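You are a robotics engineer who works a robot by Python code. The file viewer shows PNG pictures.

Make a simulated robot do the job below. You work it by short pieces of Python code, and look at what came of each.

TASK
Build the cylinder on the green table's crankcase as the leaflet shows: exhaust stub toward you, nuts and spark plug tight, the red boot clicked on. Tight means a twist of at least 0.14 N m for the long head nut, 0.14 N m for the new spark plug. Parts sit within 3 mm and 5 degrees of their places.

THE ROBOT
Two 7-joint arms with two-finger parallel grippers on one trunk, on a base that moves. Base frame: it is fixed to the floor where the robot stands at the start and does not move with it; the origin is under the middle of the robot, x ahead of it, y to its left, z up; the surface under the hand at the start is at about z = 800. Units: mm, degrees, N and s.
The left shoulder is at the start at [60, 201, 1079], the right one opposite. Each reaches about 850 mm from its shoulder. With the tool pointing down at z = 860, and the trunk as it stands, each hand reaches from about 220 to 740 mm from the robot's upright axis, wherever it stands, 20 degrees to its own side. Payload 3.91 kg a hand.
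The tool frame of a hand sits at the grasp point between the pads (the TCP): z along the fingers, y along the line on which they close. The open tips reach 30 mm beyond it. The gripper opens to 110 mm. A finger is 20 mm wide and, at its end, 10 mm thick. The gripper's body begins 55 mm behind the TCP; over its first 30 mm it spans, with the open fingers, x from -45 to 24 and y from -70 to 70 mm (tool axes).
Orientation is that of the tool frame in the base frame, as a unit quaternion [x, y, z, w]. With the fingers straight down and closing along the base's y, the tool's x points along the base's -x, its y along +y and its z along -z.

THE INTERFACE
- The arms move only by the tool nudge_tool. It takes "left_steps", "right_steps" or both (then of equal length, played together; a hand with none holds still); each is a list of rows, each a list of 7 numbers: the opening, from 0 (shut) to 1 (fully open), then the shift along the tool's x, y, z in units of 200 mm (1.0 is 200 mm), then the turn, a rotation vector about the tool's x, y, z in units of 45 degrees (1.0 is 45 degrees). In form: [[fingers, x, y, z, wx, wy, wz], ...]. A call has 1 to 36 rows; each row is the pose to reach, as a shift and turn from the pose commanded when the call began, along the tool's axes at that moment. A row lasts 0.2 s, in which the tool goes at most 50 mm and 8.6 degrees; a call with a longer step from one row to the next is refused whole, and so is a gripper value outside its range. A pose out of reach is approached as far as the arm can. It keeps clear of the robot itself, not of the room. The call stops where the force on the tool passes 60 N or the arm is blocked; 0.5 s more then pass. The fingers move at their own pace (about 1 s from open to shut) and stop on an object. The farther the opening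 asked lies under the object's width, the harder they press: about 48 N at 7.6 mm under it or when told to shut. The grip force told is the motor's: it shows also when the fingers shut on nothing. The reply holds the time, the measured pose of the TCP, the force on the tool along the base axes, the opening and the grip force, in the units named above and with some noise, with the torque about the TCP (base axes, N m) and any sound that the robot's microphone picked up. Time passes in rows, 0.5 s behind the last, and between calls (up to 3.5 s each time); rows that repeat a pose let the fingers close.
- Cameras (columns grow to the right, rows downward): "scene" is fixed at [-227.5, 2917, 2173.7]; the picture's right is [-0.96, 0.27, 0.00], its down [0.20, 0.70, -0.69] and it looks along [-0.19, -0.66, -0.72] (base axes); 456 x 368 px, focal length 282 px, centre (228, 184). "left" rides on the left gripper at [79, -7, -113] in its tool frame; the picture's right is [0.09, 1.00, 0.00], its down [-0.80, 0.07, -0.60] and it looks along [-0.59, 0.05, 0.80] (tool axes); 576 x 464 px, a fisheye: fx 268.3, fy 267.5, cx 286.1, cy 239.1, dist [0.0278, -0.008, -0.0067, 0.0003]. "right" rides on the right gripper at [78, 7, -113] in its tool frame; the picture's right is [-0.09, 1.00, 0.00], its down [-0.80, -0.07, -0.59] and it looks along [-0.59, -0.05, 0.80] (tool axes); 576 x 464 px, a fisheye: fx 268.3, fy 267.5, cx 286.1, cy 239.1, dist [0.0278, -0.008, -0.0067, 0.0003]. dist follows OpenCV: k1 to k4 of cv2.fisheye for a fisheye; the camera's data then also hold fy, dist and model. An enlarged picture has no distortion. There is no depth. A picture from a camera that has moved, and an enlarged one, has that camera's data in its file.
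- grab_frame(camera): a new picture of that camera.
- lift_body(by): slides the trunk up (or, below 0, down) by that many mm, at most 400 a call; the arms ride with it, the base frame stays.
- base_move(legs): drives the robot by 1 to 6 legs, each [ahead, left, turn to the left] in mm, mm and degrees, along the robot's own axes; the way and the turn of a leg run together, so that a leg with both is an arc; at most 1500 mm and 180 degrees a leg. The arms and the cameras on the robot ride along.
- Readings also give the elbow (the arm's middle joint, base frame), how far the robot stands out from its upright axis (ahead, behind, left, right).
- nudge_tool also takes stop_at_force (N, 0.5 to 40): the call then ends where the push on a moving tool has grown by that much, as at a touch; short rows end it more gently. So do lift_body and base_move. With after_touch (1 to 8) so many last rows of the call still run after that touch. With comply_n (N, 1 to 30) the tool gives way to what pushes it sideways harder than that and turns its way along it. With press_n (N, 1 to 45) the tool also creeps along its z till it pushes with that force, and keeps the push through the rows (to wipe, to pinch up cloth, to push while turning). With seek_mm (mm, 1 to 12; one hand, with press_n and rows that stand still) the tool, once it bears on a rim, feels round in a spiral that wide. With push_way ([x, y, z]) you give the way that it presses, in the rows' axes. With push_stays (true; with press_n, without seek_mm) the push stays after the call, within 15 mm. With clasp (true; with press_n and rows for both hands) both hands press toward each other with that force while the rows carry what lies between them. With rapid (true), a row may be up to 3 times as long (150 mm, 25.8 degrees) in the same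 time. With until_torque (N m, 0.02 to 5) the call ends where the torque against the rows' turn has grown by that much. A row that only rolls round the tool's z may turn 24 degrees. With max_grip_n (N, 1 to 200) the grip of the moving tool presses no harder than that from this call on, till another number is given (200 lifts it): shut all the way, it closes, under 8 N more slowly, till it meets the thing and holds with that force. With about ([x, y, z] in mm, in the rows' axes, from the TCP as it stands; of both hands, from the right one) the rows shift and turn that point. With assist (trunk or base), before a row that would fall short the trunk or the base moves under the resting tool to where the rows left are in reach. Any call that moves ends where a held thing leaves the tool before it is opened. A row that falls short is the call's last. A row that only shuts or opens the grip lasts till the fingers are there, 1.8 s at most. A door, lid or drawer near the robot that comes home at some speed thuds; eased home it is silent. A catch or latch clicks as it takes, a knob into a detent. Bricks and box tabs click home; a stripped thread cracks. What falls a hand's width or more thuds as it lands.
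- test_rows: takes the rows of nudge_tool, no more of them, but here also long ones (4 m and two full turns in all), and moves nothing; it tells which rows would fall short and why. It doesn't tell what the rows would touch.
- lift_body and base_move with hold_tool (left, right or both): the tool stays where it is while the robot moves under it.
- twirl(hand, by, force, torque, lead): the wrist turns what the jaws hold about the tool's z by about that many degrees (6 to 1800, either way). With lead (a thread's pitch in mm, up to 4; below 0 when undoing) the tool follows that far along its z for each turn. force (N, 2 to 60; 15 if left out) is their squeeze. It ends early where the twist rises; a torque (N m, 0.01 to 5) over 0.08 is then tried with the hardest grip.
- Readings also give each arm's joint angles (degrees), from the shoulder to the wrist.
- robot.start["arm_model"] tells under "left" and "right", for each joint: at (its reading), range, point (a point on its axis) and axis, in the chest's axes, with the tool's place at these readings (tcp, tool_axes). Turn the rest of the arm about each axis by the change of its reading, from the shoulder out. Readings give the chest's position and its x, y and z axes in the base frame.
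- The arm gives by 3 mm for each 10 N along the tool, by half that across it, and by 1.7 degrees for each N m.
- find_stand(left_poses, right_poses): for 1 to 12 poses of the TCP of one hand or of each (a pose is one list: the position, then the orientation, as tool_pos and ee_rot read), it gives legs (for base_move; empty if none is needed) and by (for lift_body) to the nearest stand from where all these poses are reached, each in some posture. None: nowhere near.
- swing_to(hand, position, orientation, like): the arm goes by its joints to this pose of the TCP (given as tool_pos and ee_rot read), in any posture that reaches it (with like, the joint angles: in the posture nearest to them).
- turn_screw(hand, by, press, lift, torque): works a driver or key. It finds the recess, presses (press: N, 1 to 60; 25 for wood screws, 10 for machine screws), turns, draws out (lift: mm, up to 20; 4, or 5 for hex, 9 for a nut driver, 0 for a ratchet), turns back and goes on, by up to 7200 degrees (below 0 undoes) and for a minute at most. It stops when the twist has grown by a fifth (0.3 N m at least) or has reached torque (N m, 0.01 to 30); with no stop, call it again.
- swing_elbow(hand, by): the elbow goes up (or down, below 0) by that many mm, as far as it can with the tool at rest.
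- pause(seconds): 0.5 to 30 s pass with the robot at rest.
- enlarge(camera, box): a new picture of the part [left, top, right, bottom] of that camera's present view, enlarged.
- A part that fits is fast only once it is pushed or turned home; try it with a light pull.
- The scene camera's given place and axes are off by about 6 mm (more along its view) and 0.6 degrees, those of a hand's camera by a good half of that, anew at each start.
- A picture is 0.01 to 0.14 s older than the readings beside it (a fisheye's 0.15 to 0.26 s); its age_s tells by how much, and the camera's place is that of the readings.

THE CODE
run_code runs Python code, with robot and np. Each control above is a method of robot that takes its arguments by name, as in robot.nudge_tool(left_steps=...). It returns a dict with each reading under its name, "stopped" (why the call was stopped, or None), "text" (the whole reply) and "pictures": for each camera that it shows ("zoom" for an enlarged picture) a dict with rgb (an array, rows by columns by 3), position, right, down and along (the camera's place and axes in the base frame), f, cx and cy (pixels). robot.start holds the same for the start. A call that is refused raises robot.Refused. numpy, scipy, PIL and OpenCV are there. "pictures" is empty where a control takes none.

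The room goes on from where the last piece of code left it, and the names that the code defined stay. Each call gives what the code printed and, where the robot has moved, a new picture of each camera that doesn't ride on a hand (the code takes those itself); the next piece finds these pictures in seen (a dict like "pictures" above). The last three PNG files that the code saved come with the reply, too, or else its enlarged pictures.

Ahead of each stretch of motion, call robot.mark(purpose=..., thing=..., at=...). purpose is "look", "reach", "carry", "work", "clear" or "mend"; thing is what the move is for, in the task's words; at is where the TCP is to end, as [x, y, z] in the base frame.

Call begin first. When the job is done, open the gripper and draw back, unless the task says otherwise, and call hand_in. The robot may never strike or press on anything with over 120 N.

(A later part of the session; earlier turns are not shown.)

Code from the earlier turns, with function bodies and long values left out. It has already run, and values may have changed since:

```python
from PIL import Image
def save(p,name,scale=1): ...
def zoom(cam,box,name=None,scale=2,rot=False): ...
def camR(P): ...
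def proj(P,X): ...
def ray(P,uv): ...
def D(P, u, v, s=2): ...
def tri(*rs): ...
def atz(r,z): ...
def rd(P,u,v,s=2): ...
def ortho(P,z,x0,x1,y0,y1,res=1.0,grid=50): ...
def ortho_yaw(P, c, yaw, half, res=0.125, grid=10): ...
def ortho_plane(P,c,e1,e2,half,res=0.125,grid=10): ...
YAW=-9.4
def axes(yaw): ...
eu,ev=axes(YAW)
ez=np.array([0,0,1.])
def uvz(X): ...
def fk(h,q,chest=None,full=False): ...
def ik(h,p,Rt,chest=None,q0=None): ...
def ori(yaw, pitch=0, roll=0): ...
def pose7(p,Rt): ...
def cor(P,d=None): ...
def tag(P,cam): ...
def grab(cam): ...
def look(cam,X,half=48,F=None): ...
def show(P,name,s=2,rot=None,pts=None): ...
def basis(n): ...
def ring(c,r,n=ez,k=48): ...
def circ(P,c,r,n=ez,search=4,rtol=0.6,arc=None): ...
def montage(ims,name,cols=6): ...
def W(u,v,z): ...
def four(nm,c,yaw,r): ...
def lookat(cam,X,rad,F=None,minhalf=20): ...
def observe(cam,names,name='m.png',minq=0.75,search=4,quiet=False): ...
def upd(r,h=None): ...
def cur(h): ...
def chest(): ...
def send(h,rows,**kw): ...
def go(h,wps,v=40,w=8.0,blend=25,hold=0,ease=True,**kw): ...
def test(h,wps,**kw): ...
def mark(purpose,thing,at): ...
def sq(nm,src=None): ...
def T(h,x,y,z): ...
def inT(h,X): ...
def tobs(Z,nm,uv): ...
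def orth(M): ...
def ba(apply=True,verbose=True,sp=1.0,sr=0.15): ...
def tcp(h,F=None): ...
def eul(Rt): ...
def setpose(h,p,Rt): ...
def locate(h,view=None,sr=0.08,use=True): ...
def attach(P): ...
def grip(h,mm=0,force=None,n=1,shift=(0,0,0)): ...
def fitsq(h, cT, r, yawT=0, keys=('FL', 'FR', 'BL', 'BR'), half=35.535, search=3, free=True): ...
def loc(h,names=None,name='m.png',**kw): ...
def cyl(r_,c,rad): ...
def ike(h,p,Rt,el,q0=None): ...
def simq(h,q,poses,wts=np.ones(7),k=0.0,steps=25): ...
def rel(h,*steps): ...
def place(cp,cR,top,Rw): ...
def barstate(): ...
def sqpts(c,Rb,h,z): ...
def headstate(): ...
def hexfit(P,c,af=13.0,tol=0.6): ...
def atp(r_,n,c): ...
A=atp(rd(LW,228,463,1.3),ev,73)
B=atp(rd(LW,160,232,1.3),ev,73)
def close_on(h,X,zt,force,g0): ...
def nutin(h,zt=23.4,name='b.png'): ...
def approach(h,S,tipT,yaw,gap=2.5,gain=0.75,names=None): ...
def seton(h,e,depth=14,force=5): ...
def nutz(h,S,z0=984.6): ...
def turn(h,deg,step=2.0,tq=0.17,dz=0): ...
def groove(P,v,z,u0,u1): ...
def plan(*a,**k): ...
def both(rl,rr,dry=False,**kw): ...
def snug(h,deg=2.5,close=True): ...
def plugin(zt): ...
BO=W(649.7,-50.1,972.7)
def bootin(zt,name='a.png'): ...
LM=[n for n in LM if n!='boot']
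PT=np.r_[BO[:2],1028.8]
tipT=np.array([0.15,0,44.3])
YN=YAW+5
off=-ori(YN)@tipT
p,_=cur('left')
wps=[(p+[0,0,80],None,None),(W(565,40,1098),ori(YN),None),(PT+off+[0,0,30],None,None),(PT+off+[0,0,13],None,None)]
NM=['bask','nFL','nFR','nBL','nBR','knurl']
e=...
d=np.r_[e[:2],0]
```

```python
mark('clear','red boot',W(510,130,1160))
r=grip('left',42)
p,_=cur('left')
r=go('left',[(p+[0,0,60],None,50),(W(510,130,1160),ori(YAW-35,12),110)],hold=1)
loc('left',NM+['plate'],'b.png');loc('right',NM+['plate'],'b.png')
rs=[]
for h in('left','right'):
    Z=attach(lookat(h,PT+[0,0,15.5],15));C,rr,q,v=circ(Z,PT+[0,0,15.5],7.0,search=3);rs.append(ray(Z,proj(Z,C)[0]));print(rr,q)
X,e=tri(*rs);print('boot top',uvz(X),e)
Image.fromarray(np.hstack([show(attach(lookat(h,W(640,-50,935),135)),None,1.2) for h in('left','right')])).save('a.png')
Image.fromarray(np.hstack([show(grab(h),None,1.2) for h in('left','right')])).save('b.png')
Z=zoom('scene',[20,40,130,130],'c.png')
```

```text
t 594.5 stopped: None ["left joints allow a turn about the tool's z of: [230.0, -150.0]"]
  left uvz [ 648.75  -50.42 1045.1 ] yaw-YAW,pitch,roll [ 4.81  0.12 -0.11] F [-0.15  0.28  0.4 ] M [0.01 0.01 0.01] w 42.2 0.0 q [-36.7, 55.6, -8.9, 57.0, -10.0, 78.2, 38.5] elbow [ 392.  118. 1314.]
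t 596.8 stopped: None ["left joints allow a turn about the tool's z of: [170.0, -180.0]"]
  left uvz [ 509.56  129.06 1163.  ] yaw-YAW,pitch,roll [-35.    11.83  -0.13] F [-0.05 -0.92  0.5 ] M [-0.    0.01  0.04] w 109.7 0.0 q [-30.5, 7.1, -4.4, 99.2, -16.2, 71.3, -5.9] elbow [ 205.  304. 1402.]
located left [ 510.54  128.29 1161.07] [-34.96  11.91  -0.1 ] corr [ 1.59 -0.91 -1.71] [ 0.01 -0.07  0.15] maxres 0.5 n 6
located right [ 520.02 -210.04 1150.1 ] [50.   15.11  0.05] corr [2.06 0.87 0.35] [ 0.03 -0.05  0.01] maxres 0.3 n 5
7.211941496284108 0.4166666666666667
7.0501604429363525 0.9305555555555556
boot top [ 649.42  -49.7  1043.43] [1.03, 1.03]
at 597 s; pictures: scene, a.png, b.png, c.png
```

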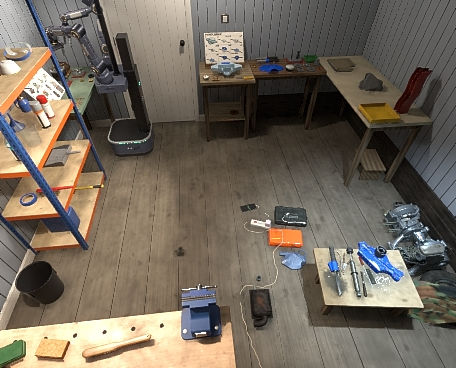

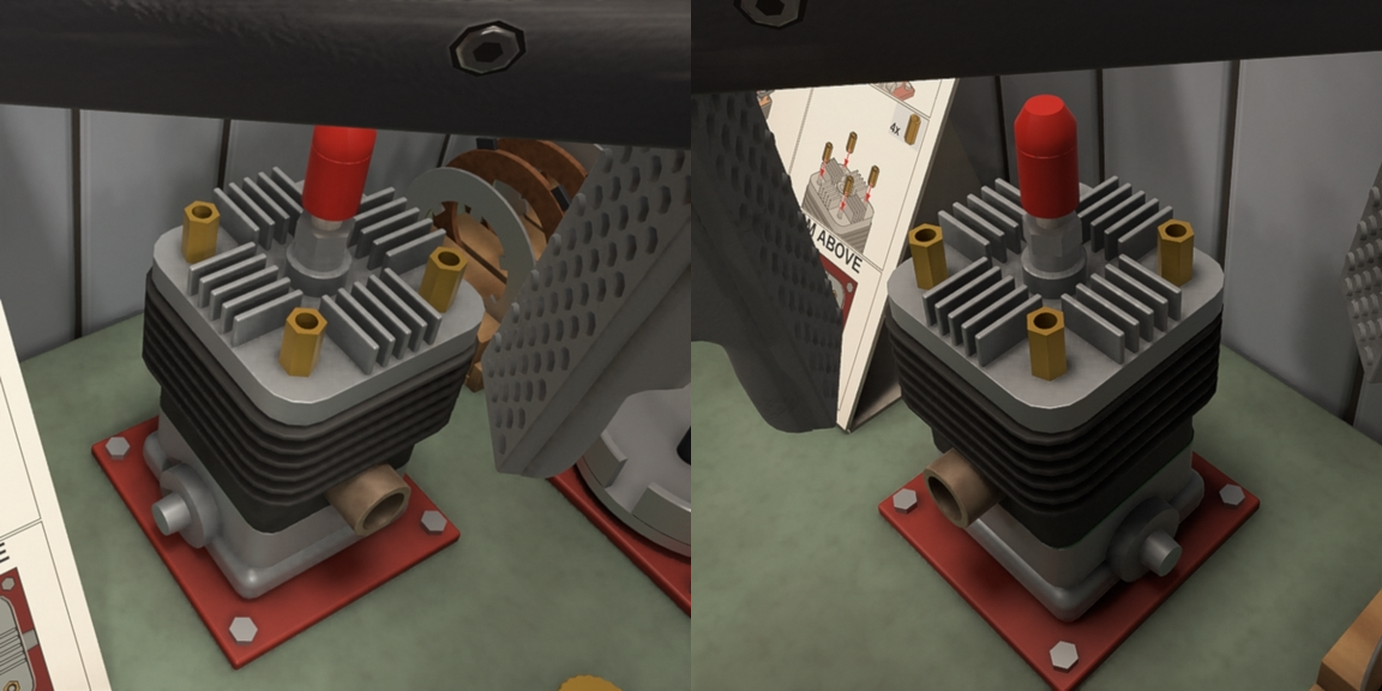

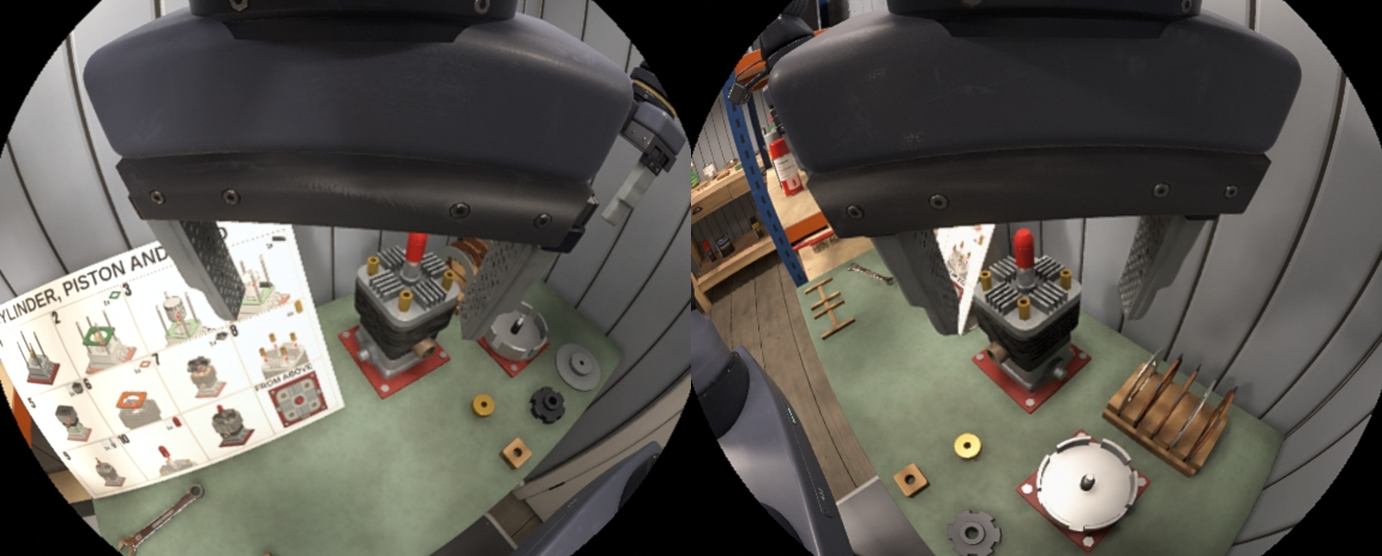

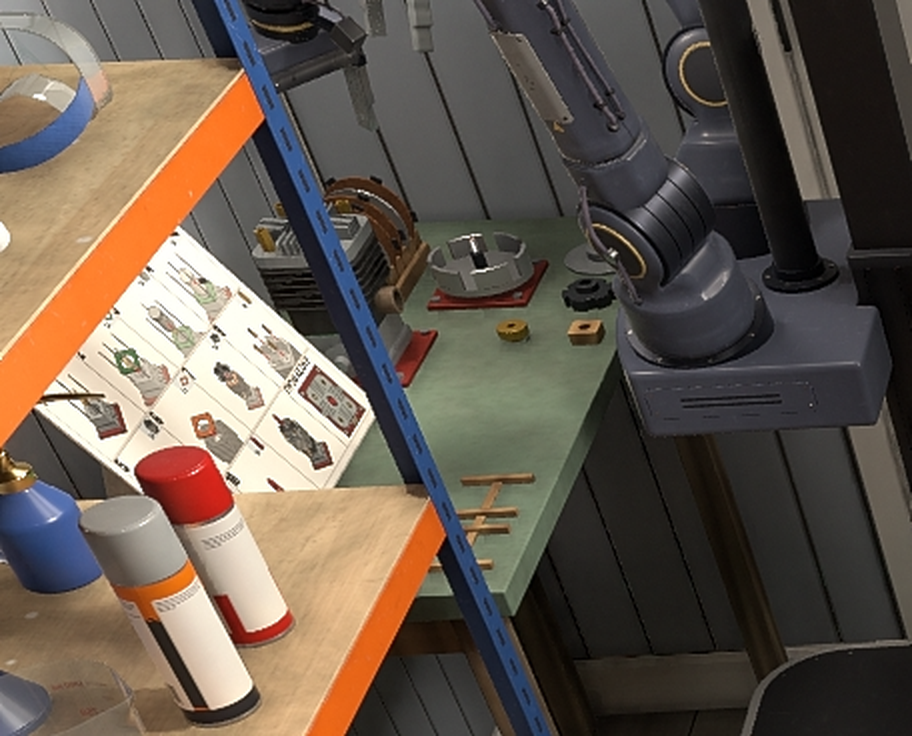

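```python
print('boot top',uvz(tri(rs[1],(BO,ez))[0]))
F=attach(grab('left'));nl=np.cross(B-A,ev);nl/=np.linalg.norm(nl);X=atp(rd(F,232,419,1.2),nl,A@nl);up=(B-A)/np.linalg.norm(B-A)
Z=attach(lookat('left',X,48));Image.fromarray(ortho_plane(Z,X+up*15,up,ev,36,0.08,0)).save('a.png')
```

```text
boot top [ 649.72  -50.12 1044.53]
at 597 s; pictures: a.png
```

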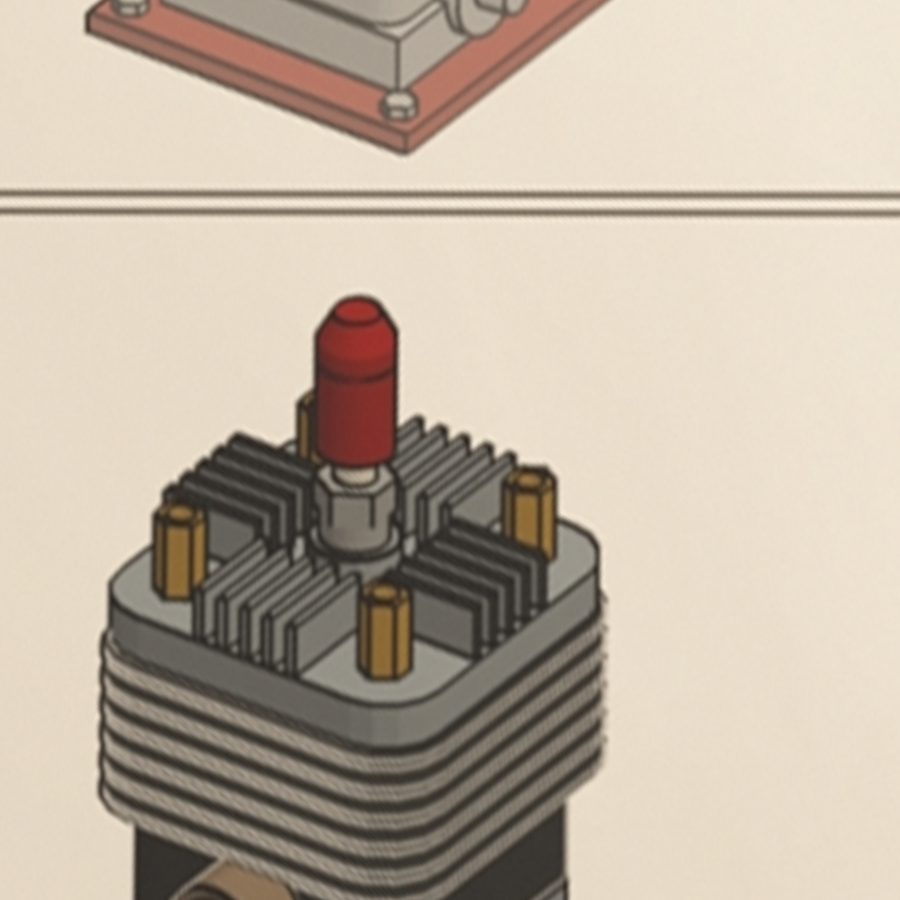

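Request:
hand_in()

```text
Handed in.
```

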